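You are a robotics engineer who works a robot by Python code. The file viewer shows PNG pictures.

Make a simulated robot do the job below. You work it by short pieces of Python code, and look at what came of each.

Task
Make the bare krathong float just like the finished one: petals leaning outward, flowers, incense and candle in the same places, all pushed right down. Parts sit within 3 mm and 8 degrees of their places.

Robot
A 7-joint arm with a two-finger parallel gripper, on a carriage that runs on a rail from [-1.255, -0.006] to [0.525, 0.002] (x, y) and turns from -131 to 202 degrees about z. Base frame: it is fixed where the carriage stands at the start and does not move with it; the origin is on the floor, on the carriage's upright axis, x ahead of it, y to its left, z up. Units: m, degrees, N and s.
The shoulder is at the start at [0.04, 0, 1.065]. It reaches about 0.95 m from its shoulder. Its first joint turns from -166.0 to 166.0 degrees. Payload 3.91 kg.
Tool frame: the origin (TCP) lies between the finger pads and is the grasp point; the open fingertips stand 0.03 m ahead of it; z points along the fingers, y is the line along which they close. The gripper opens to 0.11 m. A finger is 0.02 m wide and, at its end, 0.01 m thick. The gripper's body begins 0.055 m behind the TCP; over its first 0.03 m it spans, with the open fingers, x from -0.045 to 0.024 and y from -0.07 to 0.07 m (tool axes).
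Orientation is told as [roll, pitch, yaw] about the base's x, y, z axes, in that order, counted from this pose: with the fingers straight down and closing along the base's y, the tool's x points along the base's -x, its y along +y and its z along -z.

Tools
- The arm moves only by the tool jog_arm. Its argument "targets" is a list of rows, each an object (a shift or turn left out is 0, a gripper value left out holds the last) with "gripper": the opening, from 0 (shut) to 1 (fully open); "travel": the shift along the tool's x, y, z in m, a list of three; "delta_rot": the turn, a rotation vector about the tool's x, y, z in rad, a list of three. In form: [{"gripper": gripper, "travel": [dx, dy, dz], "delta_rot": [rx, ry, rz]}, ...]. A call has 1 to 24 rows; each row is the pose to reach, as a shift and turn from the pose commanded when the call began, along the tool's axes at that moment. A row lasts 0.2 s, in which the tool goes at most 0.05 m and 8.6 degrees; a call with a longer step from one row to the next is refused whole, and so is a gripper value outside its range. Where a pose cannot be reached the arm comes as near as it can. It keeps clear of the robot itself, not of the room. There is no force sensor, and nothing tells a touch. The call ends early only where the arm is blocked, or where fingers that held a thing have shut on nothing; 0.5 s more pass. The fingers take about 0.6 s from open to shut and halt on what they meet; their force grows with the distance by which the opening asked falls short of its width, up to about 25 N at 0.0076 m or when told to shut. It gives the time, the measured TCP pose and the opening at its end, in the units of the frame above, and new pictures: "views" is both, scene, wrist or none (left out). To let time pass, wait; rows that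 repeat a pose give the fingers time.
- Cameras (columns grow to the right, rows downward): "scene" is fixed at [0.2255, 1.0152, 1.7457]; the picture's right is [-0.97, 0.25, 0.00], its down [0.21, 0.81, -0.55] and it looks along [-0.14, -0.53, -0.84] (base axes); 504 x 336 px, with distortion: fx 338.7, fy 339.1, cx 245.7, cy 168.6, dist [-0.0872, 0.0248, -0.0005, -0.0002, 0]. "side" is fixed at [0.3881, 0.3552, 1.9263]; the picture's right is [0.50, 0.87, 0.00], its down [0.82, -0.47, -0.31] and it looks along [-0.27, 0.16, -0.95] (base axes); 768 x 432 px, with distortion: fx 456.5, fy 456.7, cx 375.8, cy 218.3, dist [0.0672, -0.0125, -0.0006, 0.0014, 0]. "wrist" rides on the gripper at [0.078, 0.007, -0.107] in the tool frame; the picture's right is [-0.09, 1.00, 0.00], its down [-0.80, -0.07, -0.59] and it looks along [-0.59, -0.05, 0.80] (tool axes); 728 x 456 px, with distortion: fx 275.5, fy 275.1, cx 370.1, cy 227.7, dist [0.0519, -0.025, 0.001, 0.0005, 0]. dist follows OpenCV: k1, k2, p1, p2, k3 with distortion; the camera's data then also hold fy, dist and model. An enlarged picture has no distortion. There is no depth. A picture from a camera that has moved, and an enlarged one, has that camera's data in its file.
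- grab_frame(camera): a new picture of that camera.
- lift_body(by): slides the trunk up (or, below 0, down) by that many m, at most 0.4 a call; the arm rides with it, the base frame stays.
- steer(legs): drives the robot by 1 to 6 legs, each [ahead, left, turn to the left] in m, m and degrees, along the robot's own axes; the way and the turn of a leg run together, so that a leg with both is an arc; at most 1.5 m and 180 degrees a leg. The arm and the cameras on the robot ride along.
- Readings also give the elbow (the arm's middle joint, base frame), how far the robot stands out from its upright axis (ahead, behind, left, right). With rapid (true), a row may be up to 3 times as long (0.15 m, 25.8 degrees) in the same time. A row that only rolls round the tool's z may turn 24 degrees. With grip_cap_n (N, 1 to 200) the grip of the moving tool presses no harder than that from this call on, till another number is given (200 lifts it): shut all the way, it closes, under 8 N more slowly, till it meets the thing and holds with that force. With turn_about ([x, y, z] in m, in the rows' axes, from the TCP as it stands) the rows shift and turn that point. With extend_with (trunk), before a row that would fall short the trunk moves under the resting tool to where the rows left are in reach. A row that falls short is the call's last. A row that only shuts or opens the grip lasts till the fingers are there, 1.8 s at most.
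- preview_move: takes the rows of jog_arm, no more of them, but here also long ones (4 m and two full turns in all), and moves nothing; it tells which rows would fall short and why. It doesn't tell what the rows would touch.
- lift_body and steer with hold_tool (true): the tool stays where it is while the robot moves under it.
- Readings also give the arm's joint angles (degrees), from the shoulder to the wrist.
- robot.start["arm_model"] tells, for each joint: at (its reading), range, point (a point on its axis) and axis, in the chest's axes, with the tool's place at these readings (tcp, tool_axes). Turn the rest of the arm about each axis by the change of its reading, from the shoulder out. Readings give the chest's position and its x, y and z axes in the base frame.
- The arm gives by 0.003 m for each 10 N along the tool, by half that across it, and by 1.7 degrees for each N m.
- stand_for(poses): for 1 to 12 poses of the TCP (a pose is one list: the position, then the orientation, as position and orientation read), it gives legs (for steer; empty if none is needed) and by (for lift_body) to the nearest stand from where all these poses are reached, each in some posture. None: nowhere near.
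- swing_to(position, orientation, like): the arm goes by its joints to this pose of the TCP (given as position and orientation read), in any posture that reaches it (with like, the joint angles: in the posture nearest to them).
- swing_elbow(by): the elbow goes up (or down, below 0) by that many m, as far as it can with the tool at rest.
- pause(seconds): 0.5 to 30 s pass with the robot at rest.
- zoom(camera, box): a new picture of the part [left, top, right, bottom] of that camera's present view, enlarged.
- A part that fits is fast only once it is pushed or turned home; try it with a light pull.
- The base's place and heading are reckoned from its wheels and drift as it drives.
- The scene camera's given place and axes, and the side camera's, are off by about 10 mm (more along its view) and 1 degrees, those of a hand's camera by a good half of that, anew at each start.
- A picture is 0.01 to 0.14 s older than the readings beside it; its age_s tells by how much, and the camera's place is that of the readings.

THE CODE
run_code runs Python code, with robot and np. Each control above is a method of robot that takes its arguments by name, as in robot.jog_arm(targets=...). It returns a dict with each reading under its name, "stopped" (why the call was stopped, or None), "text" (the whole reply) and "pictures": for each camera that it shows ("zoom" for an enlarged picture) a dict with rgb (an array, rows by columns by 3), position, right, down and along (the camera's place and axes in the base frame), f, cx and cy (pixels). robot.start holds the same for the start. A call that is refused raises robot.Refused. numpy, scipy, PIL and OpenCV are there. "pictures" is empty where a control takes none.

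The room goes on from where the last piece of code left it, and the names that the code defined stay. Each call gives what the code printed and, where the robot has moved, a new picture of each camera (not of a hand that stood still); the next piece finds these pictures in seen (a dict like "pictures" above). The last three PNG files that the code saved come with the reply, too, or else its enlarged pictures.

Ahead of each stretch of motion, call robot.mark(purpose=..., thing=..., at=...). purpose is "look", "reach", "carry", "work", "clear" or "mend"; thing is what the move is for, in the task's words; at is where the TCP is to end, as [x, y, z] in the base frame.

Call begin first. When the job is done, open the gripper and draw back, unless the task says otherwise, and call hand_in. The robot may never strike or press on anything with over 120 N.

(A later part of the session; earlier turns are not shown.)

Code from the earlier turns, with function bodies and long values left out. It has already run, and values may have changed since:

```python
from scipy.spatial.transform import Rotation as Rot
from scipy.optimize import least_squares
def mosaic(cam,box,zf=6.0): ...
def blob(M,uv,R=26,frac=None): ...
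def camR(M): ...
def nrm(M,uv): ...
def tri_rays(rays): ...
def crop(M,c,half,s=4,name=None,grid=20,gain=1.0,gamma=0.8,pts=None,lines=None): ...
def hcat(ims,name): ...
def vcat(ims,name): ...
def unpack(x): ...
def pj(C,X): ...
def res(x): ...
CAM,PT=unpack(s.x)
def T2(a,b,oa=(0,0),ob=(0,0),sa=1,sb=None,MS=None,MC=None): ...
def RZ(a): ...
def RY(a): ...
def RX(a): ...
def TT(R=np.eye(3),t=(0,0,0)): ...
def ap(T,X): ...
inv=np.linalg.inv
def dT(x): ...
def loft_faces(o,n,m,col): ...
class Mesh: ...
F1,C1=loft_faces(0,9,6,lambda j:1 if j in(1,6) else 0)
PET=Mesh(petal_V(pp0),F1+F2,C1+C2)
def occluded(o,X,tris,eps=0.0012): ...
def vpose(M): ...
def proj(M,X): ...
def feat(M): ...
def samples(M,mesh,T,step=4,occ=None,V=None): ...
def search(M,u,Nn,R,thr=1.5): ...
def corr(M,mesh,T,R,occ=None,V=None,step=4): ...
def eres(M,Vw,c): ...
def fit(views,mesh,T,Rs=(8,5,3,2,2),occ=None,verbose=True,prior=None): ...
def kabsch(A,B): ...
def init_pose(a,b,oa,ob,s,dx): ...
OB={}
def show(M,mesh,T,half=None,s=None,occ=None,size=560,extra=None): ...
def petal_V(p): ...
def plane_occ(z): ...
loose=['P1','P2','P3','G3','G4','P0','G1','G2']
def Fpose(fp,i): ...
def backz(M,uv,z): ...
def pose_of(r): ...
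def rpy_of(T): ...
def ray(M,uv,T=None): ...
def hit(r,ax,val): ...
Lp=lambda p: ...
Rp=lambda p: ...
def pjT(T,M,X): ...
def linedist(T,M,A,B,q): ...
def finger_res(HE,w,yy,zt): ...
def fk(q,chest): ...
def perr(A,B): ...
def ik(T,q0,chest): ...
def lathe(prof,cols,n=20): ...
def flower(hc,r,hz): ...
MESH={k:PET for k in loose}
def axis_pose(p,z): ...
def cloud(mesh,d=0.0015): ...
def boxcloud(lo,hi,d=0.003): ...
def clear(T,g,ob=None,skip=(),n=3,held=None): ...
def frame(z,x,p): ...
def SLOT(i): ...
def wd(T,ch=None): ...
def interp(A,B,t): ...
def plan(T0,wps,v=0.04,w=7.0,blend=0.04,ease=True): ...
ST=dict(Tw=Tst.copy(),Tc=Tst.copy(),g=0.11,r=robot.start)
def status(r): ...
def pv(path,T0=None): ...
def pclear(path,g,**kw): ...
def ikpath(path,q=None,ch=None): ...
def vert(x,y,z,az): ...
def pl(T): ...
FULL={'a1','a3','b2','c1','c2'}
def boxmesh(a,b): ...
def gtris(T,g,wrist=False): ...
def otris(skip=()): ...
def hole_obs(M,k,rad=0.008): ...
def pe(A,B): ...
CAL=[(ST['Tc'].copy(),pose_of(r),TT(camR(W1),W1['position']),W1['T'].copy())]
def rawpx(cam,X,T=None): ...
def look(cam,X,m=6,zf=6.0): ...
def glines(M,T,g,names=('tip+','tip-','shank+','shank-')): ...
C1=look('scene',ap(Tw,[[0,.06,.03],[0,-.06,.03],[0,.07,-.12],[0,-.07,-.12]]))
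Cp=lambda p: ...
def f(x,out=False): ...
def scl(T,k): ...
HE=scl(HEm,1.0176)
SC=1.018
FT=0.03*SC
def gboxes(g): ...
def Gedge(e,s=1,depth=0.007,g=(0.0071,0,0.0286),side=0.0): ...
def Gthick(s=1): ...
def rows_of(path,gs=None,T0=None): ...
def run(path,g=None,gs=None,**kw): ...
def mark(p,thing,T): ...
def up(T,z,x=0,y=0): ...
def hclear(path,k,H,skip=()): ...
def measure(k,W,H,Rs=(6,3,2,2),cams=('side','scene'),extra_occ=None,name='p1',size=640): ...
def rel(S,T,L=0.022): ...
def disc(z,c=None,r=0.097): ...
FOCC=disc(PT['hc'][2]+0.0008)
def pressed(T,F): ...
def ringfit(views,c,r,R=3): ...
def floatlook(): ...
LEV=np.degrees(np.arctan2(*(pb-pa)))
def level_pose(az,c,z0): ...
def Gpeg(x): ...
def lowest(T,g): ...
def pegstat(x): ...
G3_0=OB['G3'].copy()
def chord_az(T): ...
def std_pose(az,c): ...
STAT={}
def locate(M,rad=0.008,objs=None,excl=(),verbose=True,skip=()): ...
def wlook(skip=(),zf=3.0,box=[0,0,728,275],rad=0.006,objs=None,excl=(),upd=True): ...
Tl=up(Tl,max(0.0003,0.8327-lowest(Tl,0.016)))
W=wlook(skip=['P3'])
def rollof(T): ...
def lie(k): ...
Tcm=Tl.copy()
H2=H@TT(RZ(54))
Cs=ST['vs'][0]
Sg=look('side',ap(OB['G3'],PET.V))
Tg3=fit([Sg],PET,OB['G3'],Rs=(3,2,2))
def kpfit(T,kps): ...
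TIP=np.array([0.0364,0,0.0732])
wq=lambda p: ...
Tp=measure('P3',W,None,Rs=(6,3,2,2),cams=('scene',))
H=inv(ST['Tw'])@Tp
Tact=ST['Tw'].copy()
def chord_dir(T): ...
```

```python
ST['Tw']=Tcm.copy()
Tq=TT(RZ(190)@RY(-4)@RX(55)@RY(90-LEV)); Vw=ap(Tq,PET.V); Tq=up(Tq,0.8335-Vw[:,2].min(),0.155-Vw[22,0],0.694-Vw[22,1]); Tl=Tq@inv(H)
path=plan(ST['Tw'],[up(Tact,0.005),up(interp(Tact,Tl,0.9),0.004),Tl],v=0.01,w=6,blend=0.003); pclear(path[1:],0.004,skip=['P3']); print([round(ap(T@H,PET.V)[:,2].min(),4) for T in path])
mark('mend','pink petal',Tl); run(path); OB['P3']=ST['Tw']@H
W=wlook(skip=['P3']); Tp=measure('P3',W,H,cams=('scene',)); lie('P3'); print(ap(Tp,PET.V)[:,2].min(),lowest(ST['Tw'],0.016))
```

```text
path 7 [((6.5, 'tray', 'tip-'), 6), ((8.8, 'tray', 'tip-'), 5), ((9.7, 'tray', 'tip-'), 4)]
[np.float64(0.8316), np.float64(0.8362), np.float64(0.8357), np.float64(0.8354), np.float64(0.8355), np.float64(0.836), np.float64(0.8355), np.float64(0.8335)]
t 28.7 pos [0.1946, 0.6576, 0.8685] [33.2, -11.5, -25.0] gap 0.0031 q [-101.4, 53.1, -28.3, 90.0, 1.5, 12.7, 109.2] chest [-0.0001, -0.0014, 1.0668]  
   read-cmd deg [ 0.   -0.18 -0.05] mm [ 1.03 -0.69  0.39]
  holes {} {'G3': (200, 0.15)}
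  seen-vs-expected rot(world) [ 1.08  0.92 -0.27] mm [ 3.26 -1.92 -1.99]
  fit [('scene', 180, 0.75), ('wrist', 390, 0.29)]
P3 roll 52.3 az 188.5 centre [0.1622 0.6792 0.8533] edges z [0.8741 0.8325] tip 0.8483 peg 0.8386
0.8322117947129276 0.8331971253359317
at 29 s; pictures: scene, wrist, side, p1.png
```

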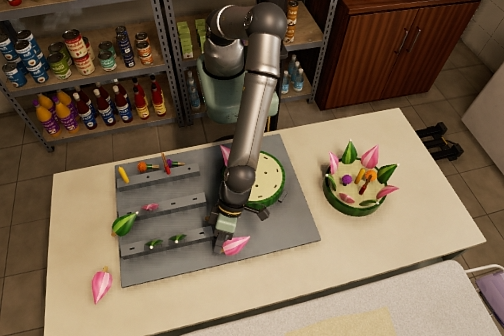

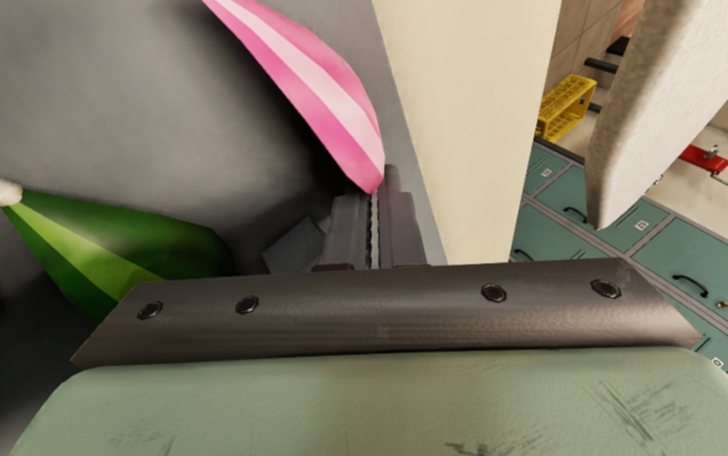

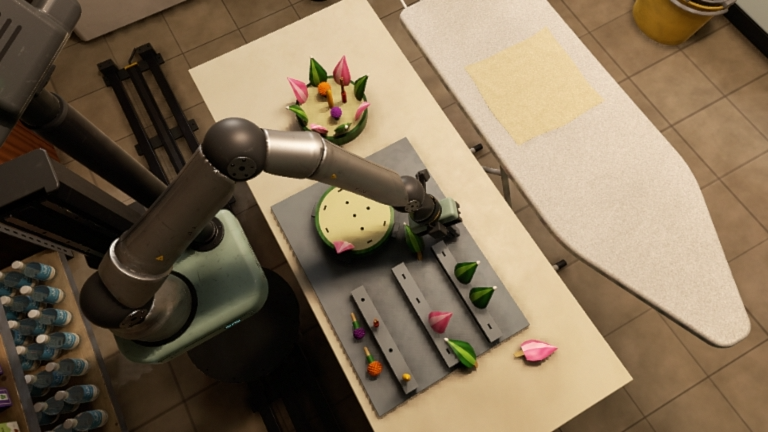

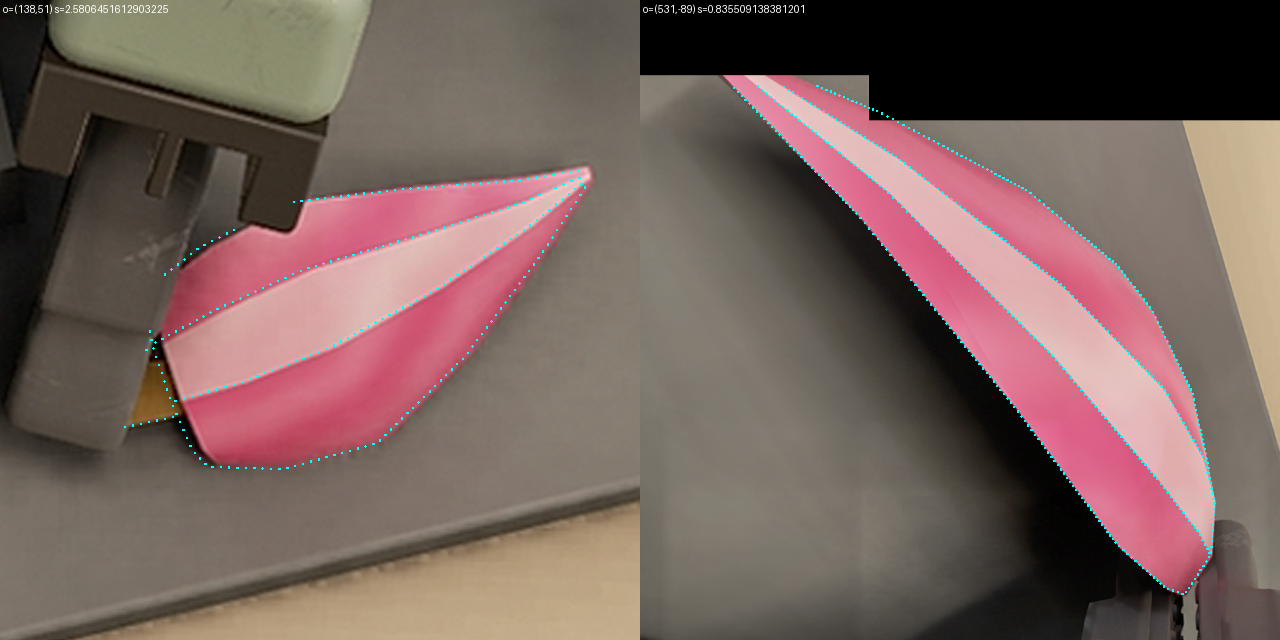

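```python
CAL.pop(); ST['Tw']=Tl.copy()
Tb=Tl@TT(t=[-0.016,0,-0.002]); Tc_=up(interp(Tb,vert(*Tb[:3,3],187),0.3),0.028)
path=plan(Tl,[Tb,Tc_],v=0.012,w=6,blend=0.006); pclear(path,0.014,skip=['P3'])
mark('clear','pink petal',Tc_); run([Tl]+path,g=0.013,grip_cap_n=200)
OB['P3']=std_pose(190,(0.16,0.671))
W=wlook(skip=['P3'],upd=False); Tp=measure('P3',W,None,cams=('scene',),Rs=(12,8,5,3,2)); lie('P3')
```

```text
path 5 [((5.6, 'tray', 'tip-'), 0), ((7.7, 'rc', 'tip-'), 1), ((11.4, 'rc', 'tip-'), 2)]
t 30.5 pos [0.2065, 0.6503, 0.9002] [22.9, -10.0, -14.4] gap 0.0131 q [-88.5, 47.2, -14.7, 86.0, -0.9, 25.3, 93.8] chest [-0.0003, -0.0013, 1.0668]  
   read-cmd deg [-0.19  0.08  0.01] mm [-0.13 -0.38 -0.1 ]
  holes {} {'G3': (377, 0.15), 'rc': (30, 0.46)}
  seen-vs-expected rot(world) [ 0.92 -0.43  0.49] mm [-0.44 -1.22 -2.06]
  fit [('scene', 61, 0.67), ('wrist', 70, 0.19)]
P3 roll 12.9 az 194.4 centre [0.1627 0.6699 0.8453] edges z [0.8512 0.8394] tip 0.8265 peg 0.8383
at 31 s; pictures: scene, wrist, side, p1.png
```

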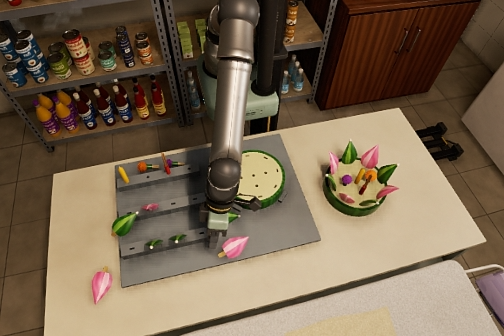

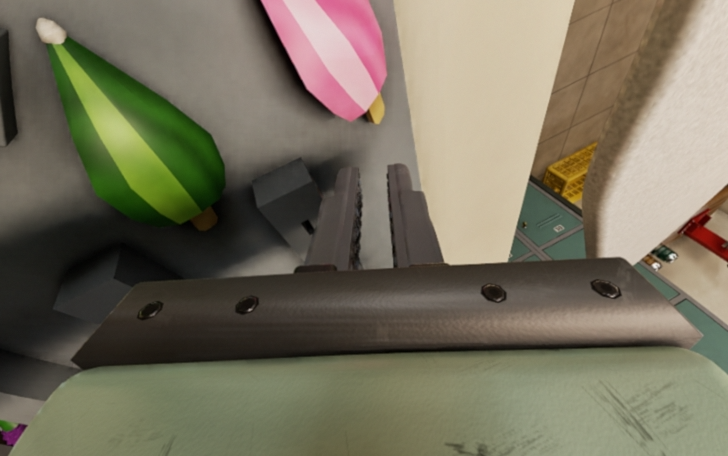

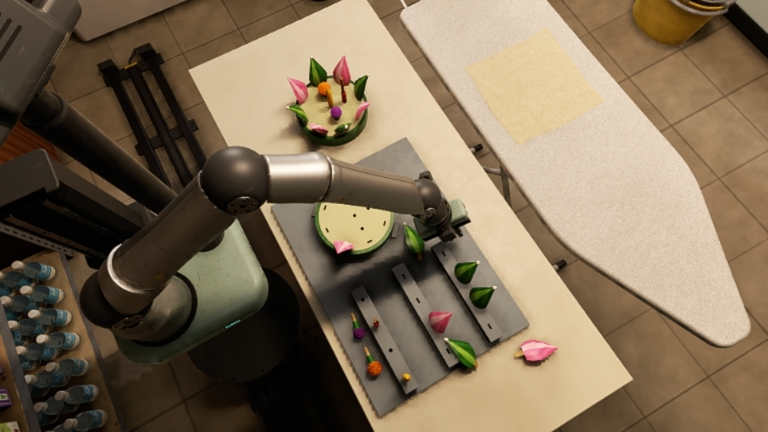

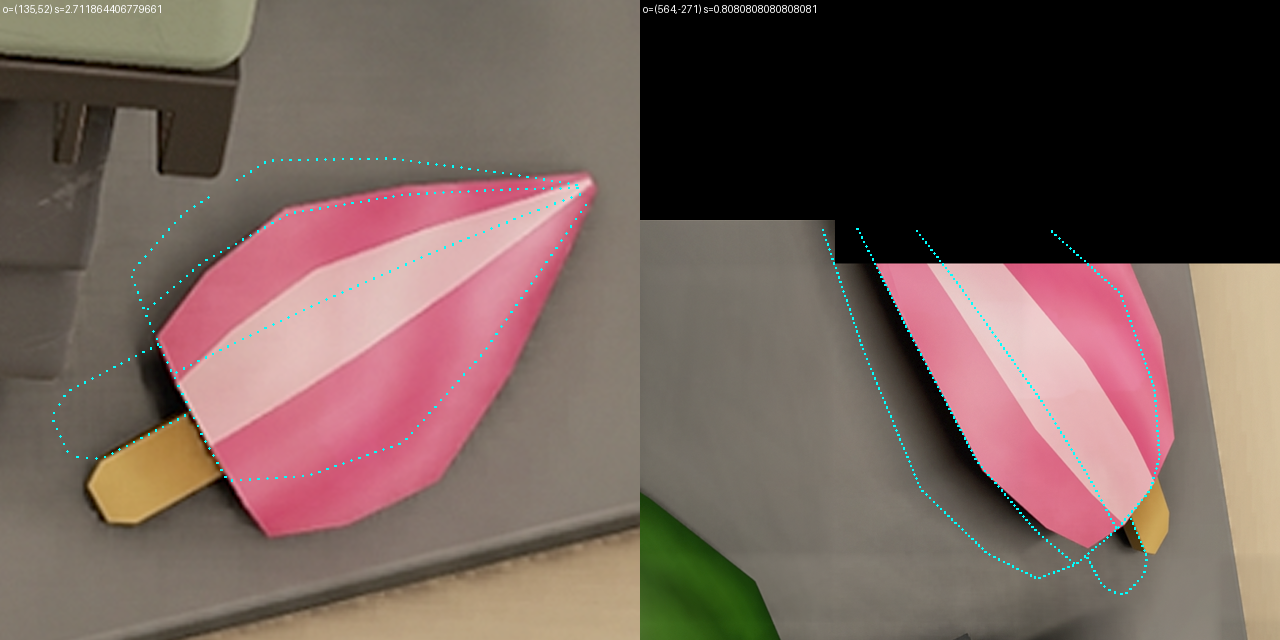

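```python
Cs=ST['vs'][0]; cq=lambda p:np.array(p)/2.7119+[135,52]
Tp=kpfit(std_pose(195,(0.16,0.68)),[(Cs,TIP,cq((590,183))),(Cs,PET.V[0],cq((157,338))),(Cs,PET.V[4],cq((268,537))),(Cs,PET.V[1],cq((177,384))),(Cs,PET.V[2],cq((213,444))),(Cs,PET.V[22],cq((438,480))),(Cs,PET.V[18],cq((287,209)))])
def planefit(views,T,Rs=(5,3,2,2),occ=None):
    for R in Rs:
        cs=[corr(M,PET,T,R,occ) for M in views]; c=T[:3,3]
        mv=lambda x:TT(t=c+[x[1],x[2],0])@TT(RZ(x[0]))@TT(t=-c)@T
        s=least_squares(lambda x:np.concatenate([eres(M,ap(mv(x),PET.V),c_) for M,c_ in zip(views,cs)]),np.zeros(3),loss='cauchy',f_scale=max(.4,R/5),x_scale=[.5,.0005,.0005]); T=mv(s.x)
    print('  planefit',len(s.fun),np.median(np.abs(s.fun)).round(2)); return T
c=ap(Tp,[0.0071,0,0.0286]); c=backz(Cs,proj(Cs,c),ap(G3_0,[0.0071,0,0.0286])[2])
OB['P3']=planefit([Cs],std_pose(chord_az(Tp),c)); lie('P3')
Sg=look('side',ap(OB['G3'],PET.V)); Tg3=planefit([Sg],G3_0,occ=gtris(ST['Tw'],ST['g'])); print('G3',pe(G3_0,Tg3)); OB['G3']=Tg3
W['T']=ST['Tw']@HE; locate(W); print(pe(ST['Tw'],W['T']@inv(HE)))
T_=fit([Sg,W],PET,OB['G3'],Rs=(3,2,2)); print(pe(OB['G3'],T_))
hcat([show(Cs,PET,OB['P3']),show(W,PET,OB['P3']),show(Sg,PET,OB['G3'])],'p1')
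```

```text
[-0.1  0.1  0.2 -0.2  0.2 -0.2  0.3 -0.2 -0.7  0.6  0.2  0.1 -0.1 -0.1]
  planefit 212 0.12
P3 roll 28.3 az 200.2 centre [0.1601 0.6781 0.8443] edges z [0.8568 0.8318] tip 0.832 peg 0.8321
  planefit 197 0.14
G3 rot(world) [0.   0.   0.04] mm [-0.42  0.08  0.  ]
  holes {} {'P3': (214, 0.44), 'G3': (379, 0.32), 'rc': (30, 0.55)}
rot(world) [0.86 0.15 0.23] mm [ 0.19 -1.29 -2.4 ]
  fit [('side', 200, 0.21), ('wrist', 379, 0.15)]
rot(world) [-0.27  0.01 -0.07] mm [ 0.04 -0.1  -0.03]
at 31 s; pictures: p1.png
```

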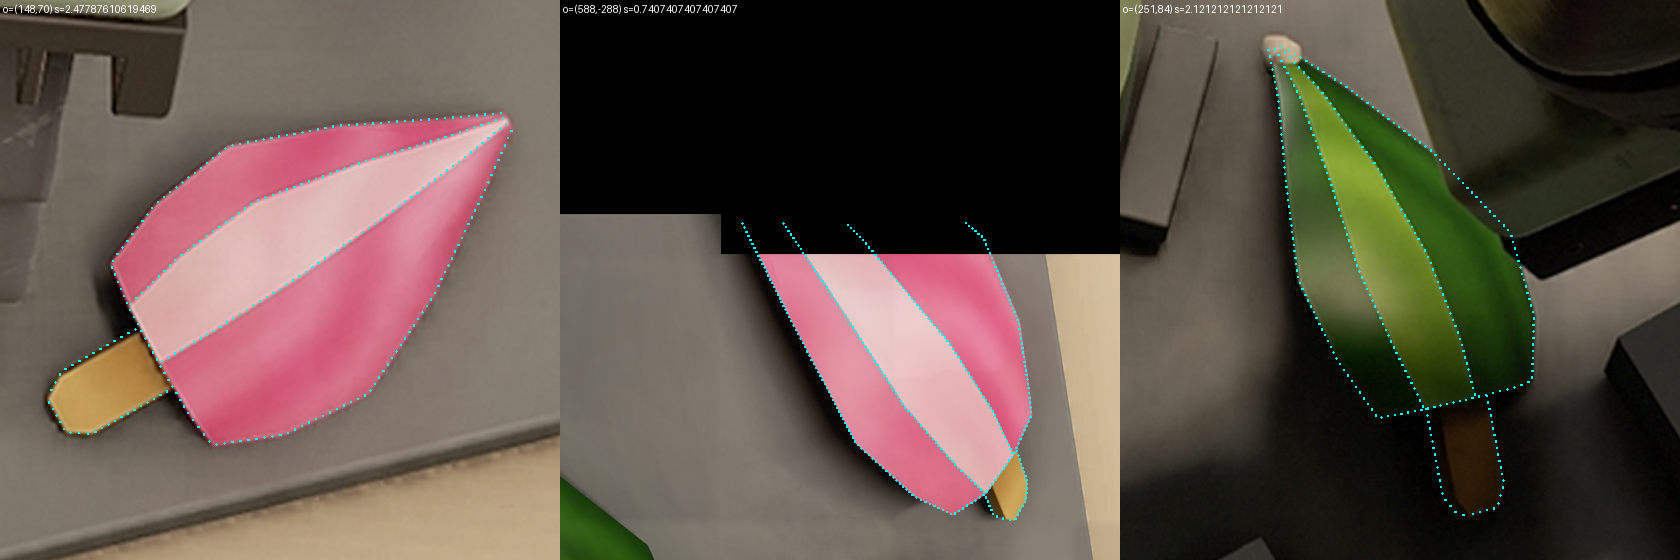

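```python
ST['Tw']=W['T']@inv(HE)
def rocking(T):
    sg=np.sign(T[2,1]); Vw=ap(T,PET.V); a=ap(T,[0.00178,-sg*0.00348,-0.02197]); b=ap(T,[0.0368,0,0.0732]); d=(b-a)/np.linalg.norm(b-a)
    rot=lambda t:TT(t=a)@TT(Rot.from_rotvec(d*np.radians(t)).as_matrix())@TT(t=-a)@T
    ts=np.linspace(-45,45,361); t=ts[np.argmin([abs(rot(t)[2,1]) for t in ts])]
    return (lambda f:rot(t*f)),sg
def press_plan(k,e,g=0.066):
    Tf,sg=rocking(OB[k]); Lv=Tf(1.0); R=(Lv@Gedge(e))[:3,:3]
    u=0.87; E=PET.V[9]*(1-u)+PET.V[18]*u; S_=PET.V[10]*(1-u)+PET.V[19]*u; p=(E*0.48+S_*0.52)*[1,sg,1]
    corner=np.array([0.0099,-sg*g/2,FT])
    return [TT(R,ap(Tf(f),p)-R@corner) for f in np.linspace(0,1,5)],Lv,sg
arc,Lv,sg=press_plan('P3',40); print([a[:3,3] for a in arc]); print(ap(Lv,PET.V[[18,22]]))
Th=up(arc[0],0.008)
path=plan(ST['Tw'],[up(interp(ST['Tw'],Th,0.6),0.008),Th],v=0.025,w=6,blend=0.02); pclear(path,0.066); pclear(path,0.04)
print([clear(T,0.066,n=1) for T in path]); print(clear(Lv@Gedge(40,1,0.007,side=-0.003),0.066,skip=['P3']))
```

```text
[array([0.1568, 0.694 , 0.8884]), array([0.1578, 0.6913, 0.8867]), array([0.1588, 0.6889, 0.8846]), array([0.1596, 0.6868, 0.8822]), array([0.1604, 0.6849, 0.8795])]
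[[0.1713 0.6477 0.845 ]
 [0.1535 0.6972 0.8449]]
path 8 [((2.0, 'rc', 'tip-'), 0), ((5.7, 'rc', 'tip-'), 1), ((7.8, 'P3', 'tip-'), 7)]
path 8 [((6.5, 'rc', 'tip-'), 0), ((8.0, 'P3', 'tip-'), 7), ((8.8, 'P3', 'tip-'), 6)]
[[(2.0, 'rc', 'tip-')], [(5.7, 'rc', 'tip-')], [(9.9, 'rc', 'tip-')], [(14.2, 'rc', 'tip-')], [(13.8, 'P3', 'tip-')], [(10.6, 'P3', 'tip-')], [(8.5, 'P3', 'tip-')], [(7.8, 'P3', 'tip-')]]
[(3.9, 'tray', 'tip+'), (15.9, 'table', 'tip+'), (20.0, 'rc', 'tip-')]
at 31 s; pictures: none, as the robot has not moved
```

```python
mark('reach','pink petal',arc[0]); run(path,gs=[0.018,0.028,0.04,0.055,0.066,0.066,0.066,0.066])
W=wlook(); Tp=measure('P3',W,None,Rs=(3,2)); lie('P3')
C2=ST['vs'][1]; c=proj(C2,ap(ST['Tw'],[0,0,0.03])); crop(C2,c,110,4,'p2',gamma=0.6,lines=glines(C2,ST['Tw'],ST['g'],('tip+','tip-')))
```

```text
t 32.5 pos [0.1548, 0.6869, 0.8945] [-0.4, -19.7, 20.2] gap 0.0652 q [-91.2, 57.2, -10.5, 64.6, -11.9, 51.4, 72.6] chest [-0.0002, -0.0014, 1.0669]  
   read-cmd deg [0.03 0.23 0.45] mm [0.63 0.52 0.63]
  holes {'b0': 1.2, 'b1': 0.6} {'P3': (281, 0.21), 'G3': (300, 0.35), 'rb': (46, 0.29), 'rc': (33, 0.37)}
  seen-vs-expected rot(world) [-0.37 -0.1  -0.26] mm [ 1.19 -0.23 -0.27]
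  fit [('side', 128, 0.23), ('scene', 117, 0.16), ('wrist', 281, 0.29)]
P3 roll 27.8 az 200.3 centre [0.1601 0.6781 0.8443] edges z [0.8566 0.832 ] tip 0.8318 peg 0.8322
at 33 s; pictures: scene, wrist, side, p1.png, p2.png
```

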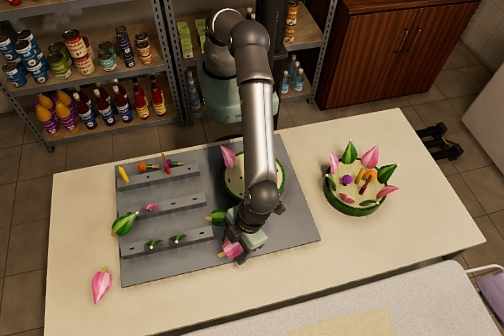

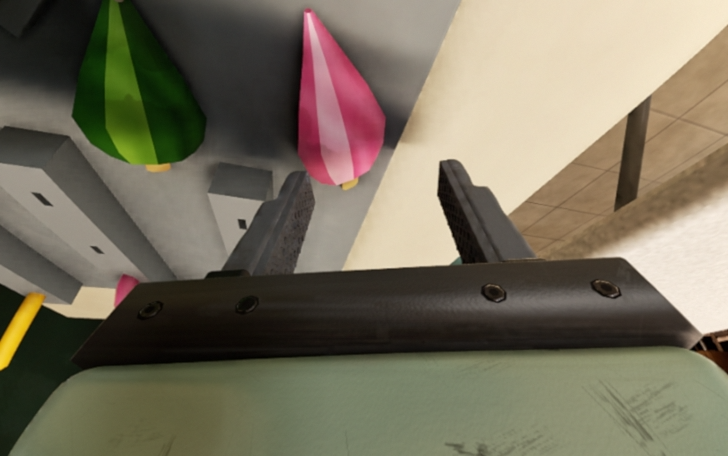

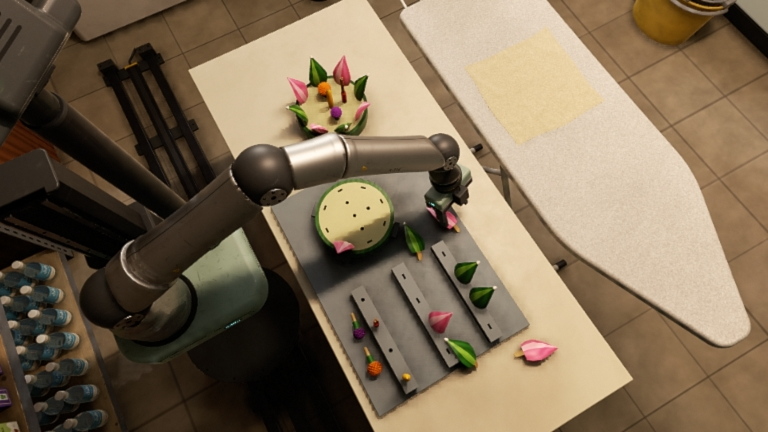

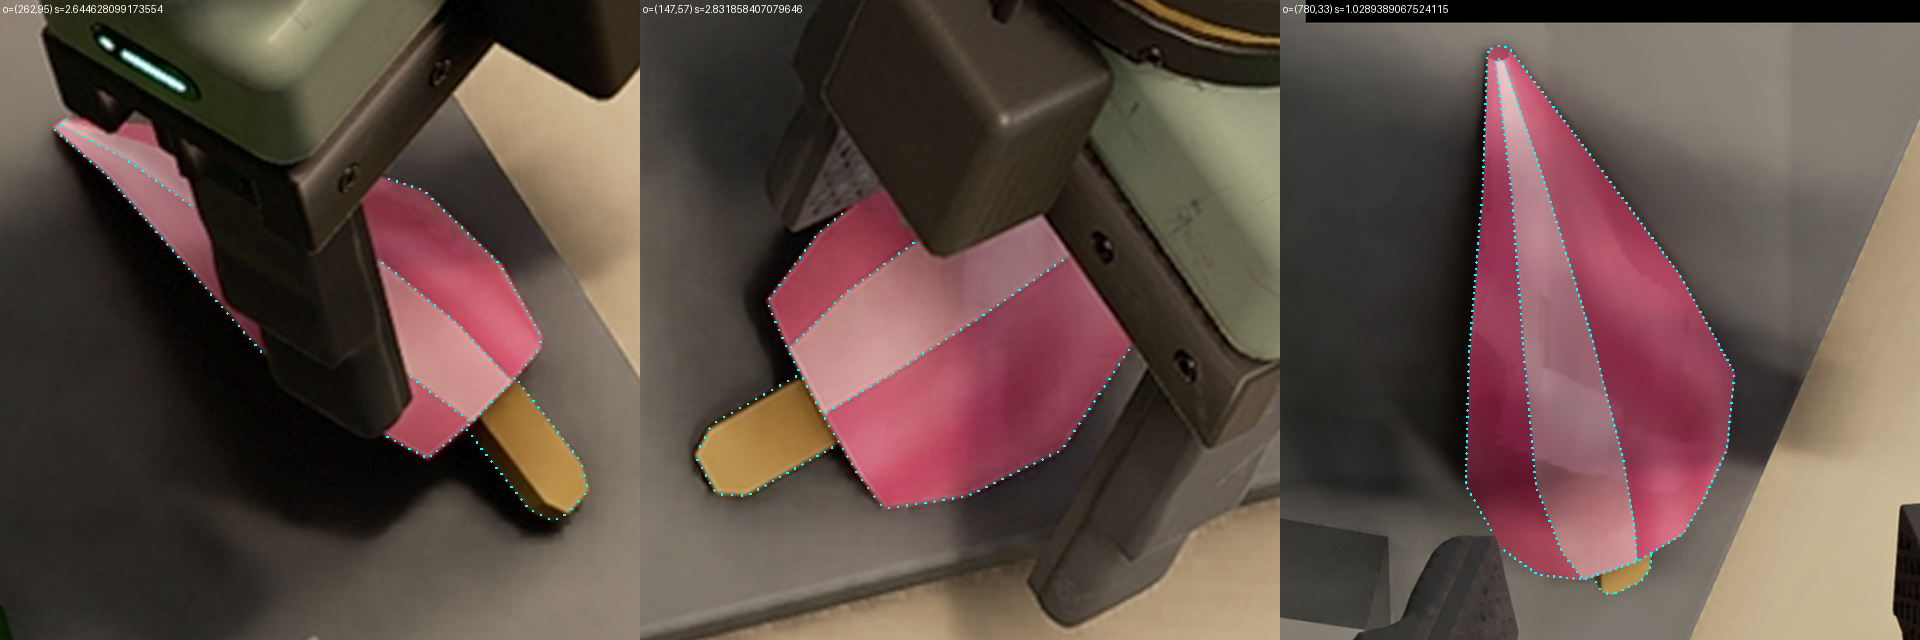

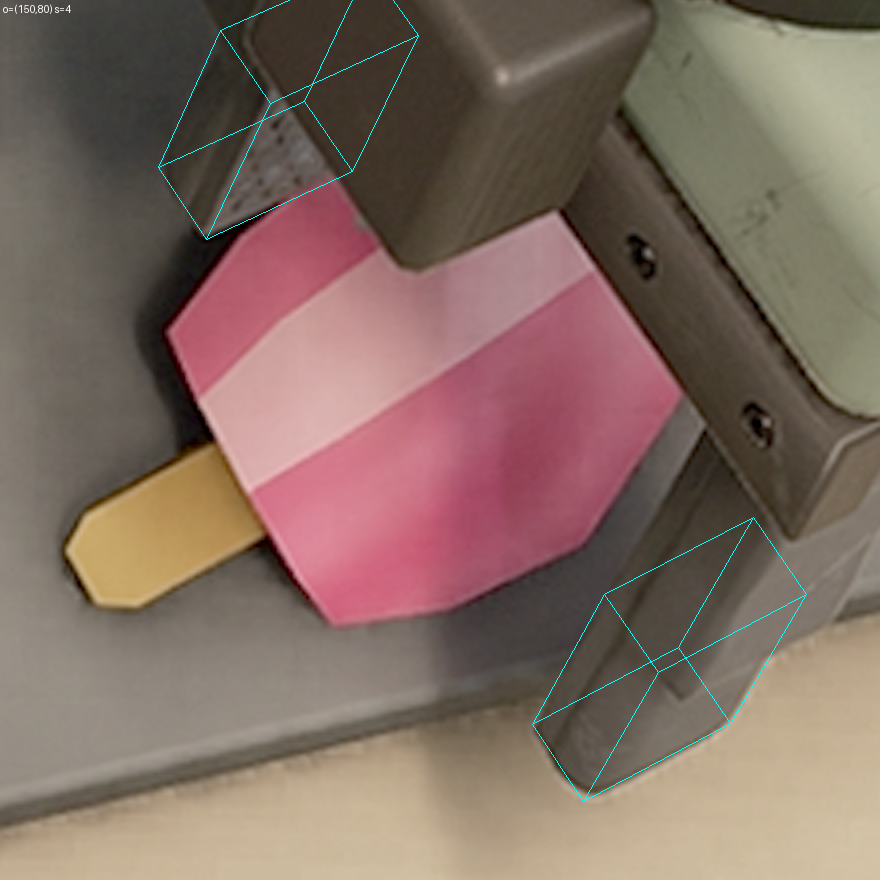

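```python
arc,Lv,sg=press_plan('P3',40)
mark('work','pink petal',arc[-1]); run([up(arc[0],0.003)]+arc)
OB['P3']=Lv
W=wlook(skip=['P3']); Tp=measure('P3',W,None,Rs=(8,5,3,2)); lie('P3'); print(pe(Lv,Tp))
```

```text
t 34.0 pos [0.1576, 0.6785, 0.8789] [0.0, -20.0, 20.5] gap 0.0652 q [-91.3, 56.9, -10.8, 68.1, -12.3, 47.6, 73.1] chest [-0.0001, -0.0014, 1.0668]  
   read-cmd deg [-0.04  0.1   0.39] mm [0.99 0.69 1.42]
  holes {'b0': 0.2, 'b1': 0.5} {'G3': (312, 0.27), 'rb': (31, 0.18), 'rc': (23, 0.84)}
  seen-vs-expected rot(world) [ 0.16 -0.14  0.21] mm [0.26 0.6  0.62]
  fit [('side', 93, 0.29), ('scene', 110, 0.5), ('wrist', 284, 0.29)]
P3 roll 0.4 az 199.8 centre [0.1619 0.6736 0.8442] edges z [0.8444 0.844 ] tip 0.8312 peg 0.8319
rot(world) [-0.21 -0.37 -0.17] mm [-0.33  0.93 -0.5 ]
at 34 s; pictures: scene, wrist, side, p1.png
```

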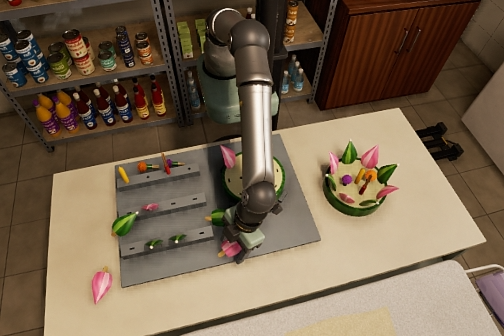

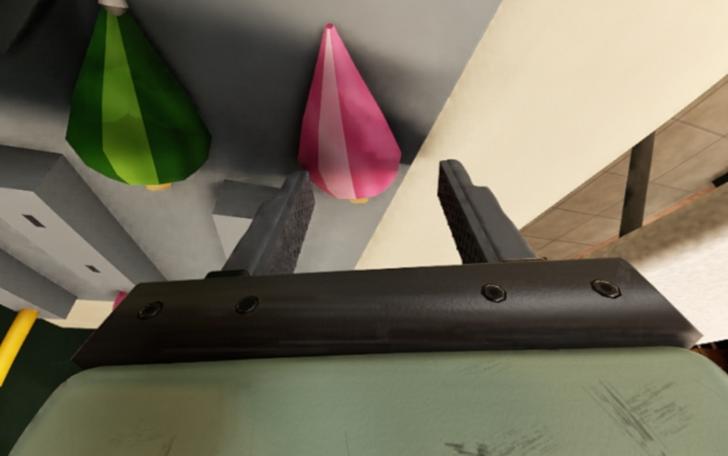

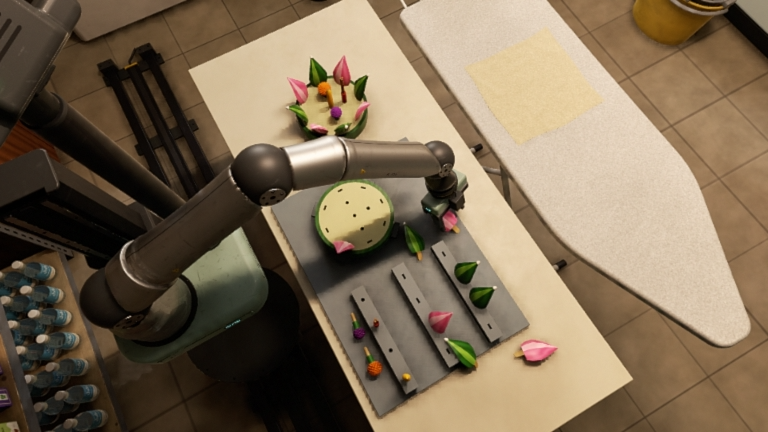

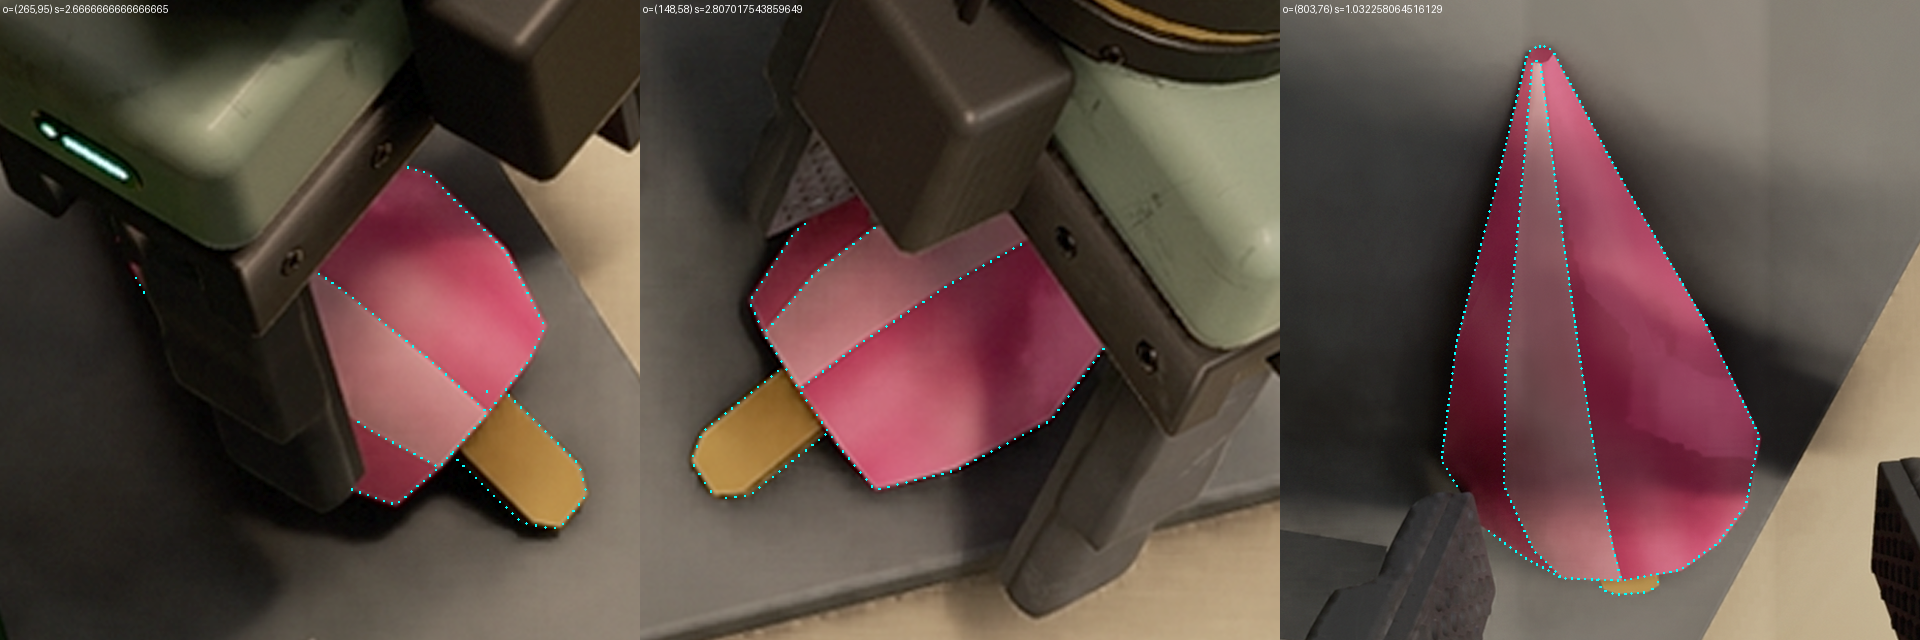

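```python
def locate(M,rad=0.008,objs=None,excl=(),verbose=True,skip=()):
    items={k:(MESH[k],OB[k]) for k in (loose if objs is None else objs) if k not in skip}; items.update(STAT)
    for it,R in enumerate((12,6,3,2)):
        if it in(0,2): o={k:hole_obs(M,k,rad if it==0 else 0.002) for k in PT if k not in FULL and k not in excl}; o={k:v[1] for k,v in o.items() if v}
        cs={}
        if not(len(o)>=4 and it==0):
            for k,(m,T) in items.items():
                q=ap(inv(M['T'])@T,m.V)
                if q[:,2].min()<0.01: continue
                oc=[gtris(M['T']@inv(HE),ST['g'],True),otris([k])]+([plane_occ(T[2,3]+0.001)] if(k in MESH and T[2,2]>0.95) else [])+[ap(t_,m_.V)[m_.tri] for j,(m_,t_) in STAT.items() if j!=k and j!='fl']+([FOCC] if k!='fl' else [])
                try: c=corr(M,m,T,R,np.concatenate(oc),step=8)
                except Exception: continue
                if len(c[0])>5: cs[k]=c
        T0=M['T'].copy()
        def f(x):
            M['T']=T0@dT(x); return np.concatenate([proj(M,PT[k])-v for k,v in o.items()]+[0.3*eres(M,ap(items[k][1],items[k][0].V),c) for k,c in cs.items()]+[x[:3]/0.02,x[3:]/0.01])
        s=least_squares(f,np.zeros(6),x_scale=0.001,loss='soft_l1',f_scale=1.0 if it else 3.0)
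        s=least_squares(f,s.x,x_scale=0.001,loss='cauchy',f_scale=0.3 if it else 1); f(s.x)
    M['lm']=(o,cs,items)
    if verbose: print('  holes',{k:round(float(np.linalg.norm(proj(M,PT[k])-v)),1) for k,v in o.items()},{k:(len(c[0]),round(float(np.median(np.abs(eres(M,ap(items[k][1],items[k][0].V),c)))),2)) for k,c in cs.items()})
    return M['T']
def see(k,H=None,Rs=(6,3,2,2),cams=('side','scene'),seated=False,skip=(),static=False,name='p1',rad=0.006):
    """wrist + fixed cameras: joint fit of the hand's and the part's pose"""
    Texp=ST['Tw'].copy(); m=MESH[k]
    if H is not None: OB[k]=Texp@H
    W=mosaic('wrist',[0,0,728,275],zf=3.0); W['T']=Texp@HE; locate(W,rad,skip=list(skip)+([] if static else [k])); W['k']=2
    T=W['T']@inv(HE)@H if H is not None else OB[k]; Tini=T.copy()
    vs=[look(c,ap(T,m.V)) for c in cams]+[W]; o,lcs,items=W['lm']
    occs=[np.concatenate([gtris(W['T']@inv(HE),ST['g'],M['cam']=='wrist'),otris([k]),FOCC]+[ap(t_,m_.V)[m_.tri] for j,(m_,t_) in STAT.items() if j!='fl']+([] if M['cam']=='wrist' else [armtris()])) for M in vs]
    for it,R in enumerate(Rs):
        cs=[corr(M,m,T,R*M.get('k',1),oc,step=4*M.get('k',1)) for M,oc in zip(vs,occs)]; T0=W['T'].copy()
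        def f(x):
            W['T']=T0@dT(x[6:])
            return np.concatenate([eres(M,ap(T@dT(x),m.V),c)*(0.35 if M is W else 0.8) for M,c in zip(vs,cs)]+[x[:3]*2,x[3:6]*50]+[proj(W,PT[j])-v for j,v in o.items() for _ in range(4)]+[0.35*eres(W,ap(items[j][1],items[j][0].V),c) for j,c in lcs.items() if j!=k]+[x[6:9]/0.02,x[9:]/0.005])
        s=least_squares(f,np.zeros(12),loss='cauchy',f_scale=max(0.3,R/6),x_scale=([.01]*3+[.0005]*3)*2,max_nfev=40); f(s.x); T=T@dT(s.x)
    ST['Tw']=W['T']@inv(HE); ST['Texp']=Texp; OB[k]=T; ST['vs']=vs
    print('  fit',[(M['cam'],len(c[0]),round(float(np.median(np.abs(eres(M,ap(T,m.V),c)))),2) if len(c[0]) else None) for M,c in zip(vs,cs)])
    print('  hand seen-vs-expected',pe(Texp,ST['Tw'])); print('  part','slip' if H is not None else 'moved',pe(ST['Tw']@H if H is not None else Tini,T))
    ims=[]
    for M,oc in zip(vs,occs):
        try: ims.append(show(M,m,T,occ=oc,size=520))
        except Exception as e: print('show',e)
    hcat(ims,name); return T
def armtris():
    r=ST['r']; A=ST['Tw']@scl(inv(pose_of(r)),SC); e=ap(A,np.array(r['elbow'])*SC); w=ap(ST['Tw'],[0,0,-0.205*SC]); L=np.linalg.norm(w-e)
    m=lathe([(-50,55),(L*1000+45,45)],[0],10); return ap(axis_pose(e,w-e),m.V)[m.tri]
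G=Gedge(40,1,0.007,side=-0.002); Tg=up(OB['P3'],0.0005)@G
mid=up(Tg,ST['Tw'][2,3]-Tg[2,3]-0.0005)
path=plan(ST['Tw'],[interp(ST['Tw'],mid,0.9),Tg],v=0.007,blend=0.003); print([clear(T,0.066,n=1) for T in path])
mark('reach','pink petal',Tg); run(path)
Tp=see('P3'); lie('P3')
```

```text
[[(2.1, 'P3', 'tip-')], [(4.7, 'P3', 'tip-')], [(6.0, 'P3', 'tip-')], [(5.6, 'tray', 'tip+')], [(3.1, 'tray', 'tip+')]]
t 35.6 pos [0.1539, 0.6646, 0.8651] [-0.8, -20.1, 20.9] gap 0.0652 q [-92.3, 56.3, -11.4, 72.0, -12.9, 45.1, 74.4] chest [-0.0002, -0.0014, 1.0668]  
   read-cmd deg [ 0.09  0.09 -0.2 ] mm [ 1.36  0.52 -0.08]
  holes {'b0': 0.3} {'G3': (279, 0.25), 'rb': (36, 0.06)}
  fit [('side', 117, 0.15), ('scene', 127, 0.18), ('wrist', 264, 0.27)]
  hand seen-vs-expected rot(world) [-0.17 -0.1   0.36] mm [-0.14  0.02 -0.61]
  part moved rot(world) [0.15 0.22 0.01] mm [ 0.08 -0.03  0.1 ]
P3 roll 0.2 az 199.8 centre [0.162  0.6735 0.8444] edges z [0.8445 0.8443] tip 0.8315 peg 0.8319
at 36 s; pictures: scene, wrist, side, p1.png
```

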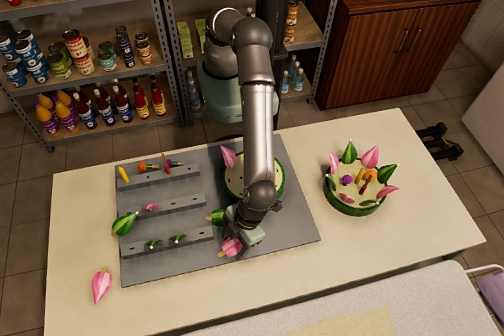

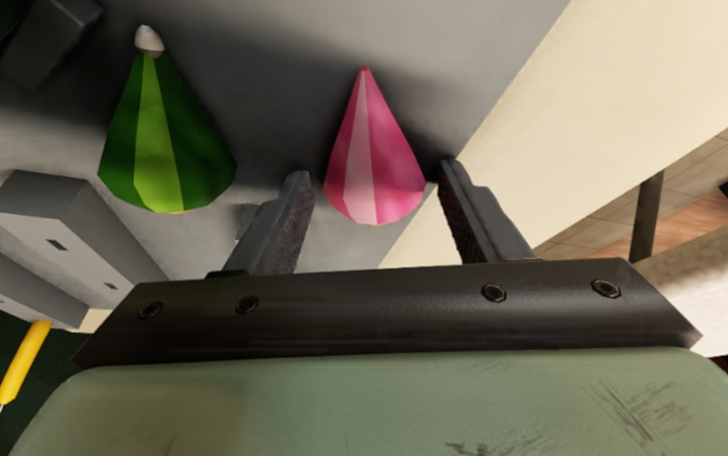

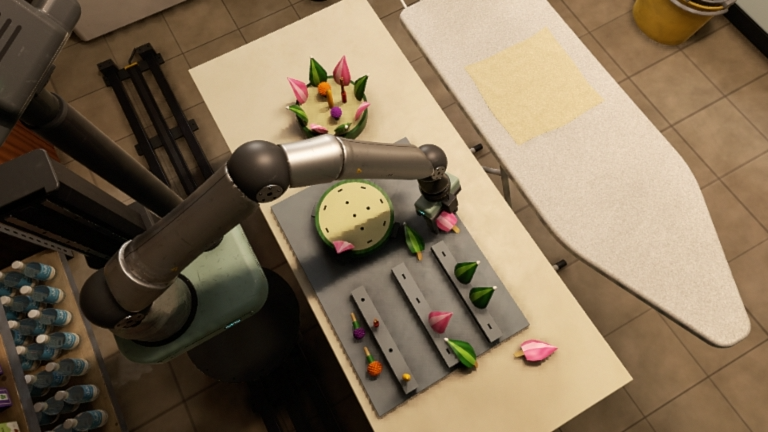

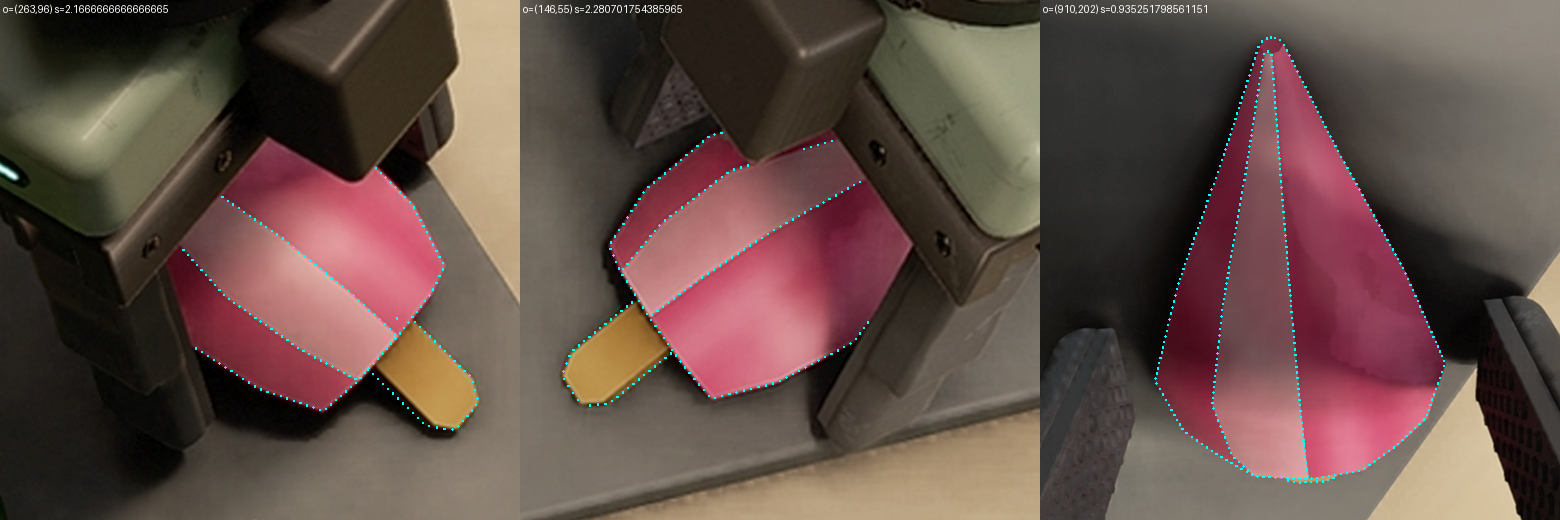

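```python
run([ST['Tw']],g=0.04)
H=inv(ST['Tw'])@OB['P3']; Tp=see('P3',H,Rs=(4,2,2)); H=inv(ST['Tw'])@Tp; print('vertices in tool',ap(H,PET.V[[18,22]])*1000)
S=SLOT(5); Ti=up(S,0.030)@inv(H); T0=ST['Tw']
path=plan(T0,[up(interp(T0,Ti,0.05),0.07),up(interp(T0,Ti,0.93),0.025),Ti],v=0.03,w=7); pclear(path,0.052,skip=['P3']); hclear(path,'P3',H); pv(path); ikpath(path)
```

```text
t 36.1 pos [0.1539, 0.6645, 0.865] [-0.6, -20.2, 20.4] gap 0.0507 q [-92.4, 56.4, -11.5, 71.9, -12.8, 45.3, 74.7] chest [-0.0002, -0.0014, 1.0668]  
   read-cmd deg [ 0.06 -0.    0.28] mm [ 1.36  0.42 -0.18]
  holes {'b0': 0.2} {'G3': (278, 0.24), 'rb': (41, 0.17), 'rc': (14, 0.95)}
  fit [('side', 108, 0.19), ('scene', 116, 0.18), ('wrist', 254, 0.28)]
  hand seen-vs-expected rot(world) [ 0.04 -0.1  -0.31] mm [-0.23 -0.14 -0.09]
  part slip rot(world) [-0.04  0.01  0.27] mm [0.08 0.17 0.14]
vertices in tool [[  1.6471 -26.424   23.3899]
 [  1.4605  26.2044  23.0859]]
path 14 [((16.2, 'tray', 'tip+'), 0), ((38.3, 'rc', 'tip-'), 1), ((44.9, 'float', 'tip+'), 13)]
held 14tray 38rc 48rc - - 47float 29float 20float 20float 21float 23float 24float 16float 8float
every row is in reach
ik [-81.  43.   1.  95.  27.  85.  24.] err 0.0
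at 36 s; pictures: scene, wrist, side, p1.png
```

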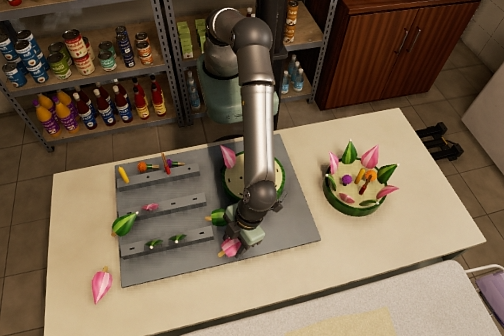

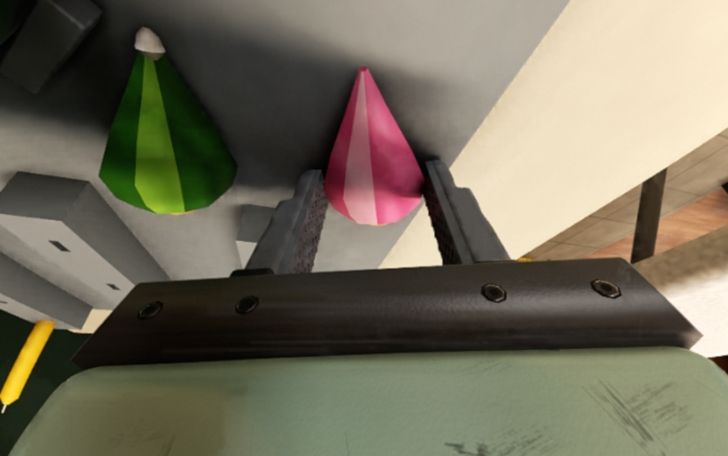

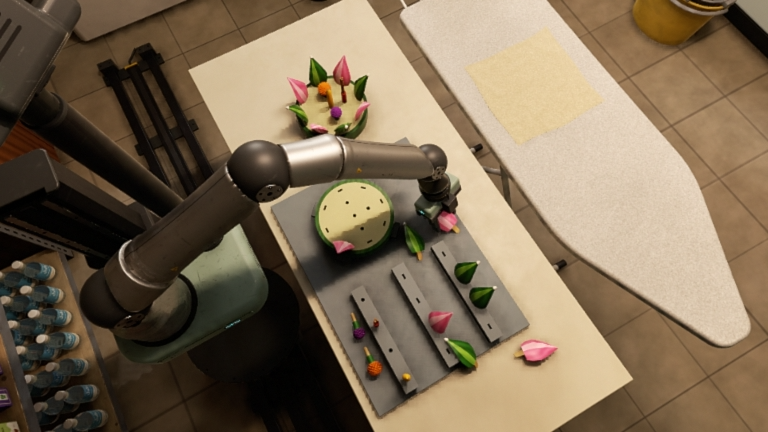

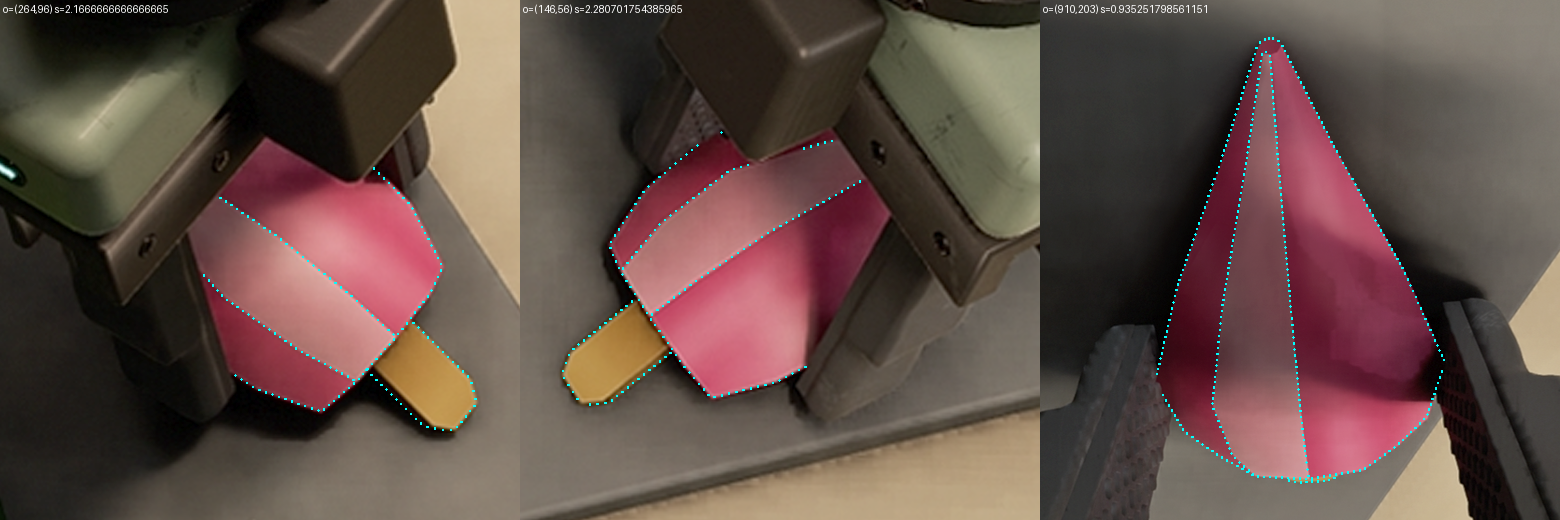

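```python
STAT['fl']=(lathe([(0,87.95),(0.05,87.95)],[0],48),TT(t=[0.0529,0.4816,0.8724]))
PETB=Mesh(PET.V[:54],F1,C1)
for i in (0,7): STAT['F%d'%i]=(PETB,OB['F%d'%i])
mark('carry','pink petal',S@inv(H)); run(path)
Tp=see('P3',H); rel(S,Tp)
```

```text
t 39.4 pos [0.0082, 0.4312, 0.9427] [0.2, 49.8, 45.9] gap 0.0507 q [-68.2, 44.0, 18.8, 96.5, 17.4, 81.7, 31.9] chest [-0.0002, -0.0013, 1.0669]  
   read-cmd deg [-0.08  0.1  -0.2 ] mm [-0.96 -0.46  1.52]
  holes {} {'fl': (11, 0.11)}
  fit [('side', 0, None), ('scene', 65, 0.05), ('wrist', 260, 0.15)]
  hand seen-vs-expected rot(world) [0.26 0.   0.16] mm [ 1.43  1.85 -0.56]
  part slip rot(world) [-0.71  0.64  0.02] mm [-0.01  0.01  0.45]
  in slot frame: base [-2.45 -0.43 29.85] peg tip [-2.15 -0.48  7.85] rot [-0.13 -0.78  0.18]
at 39 s; pictures: scene, wrist, side, p1.png
```

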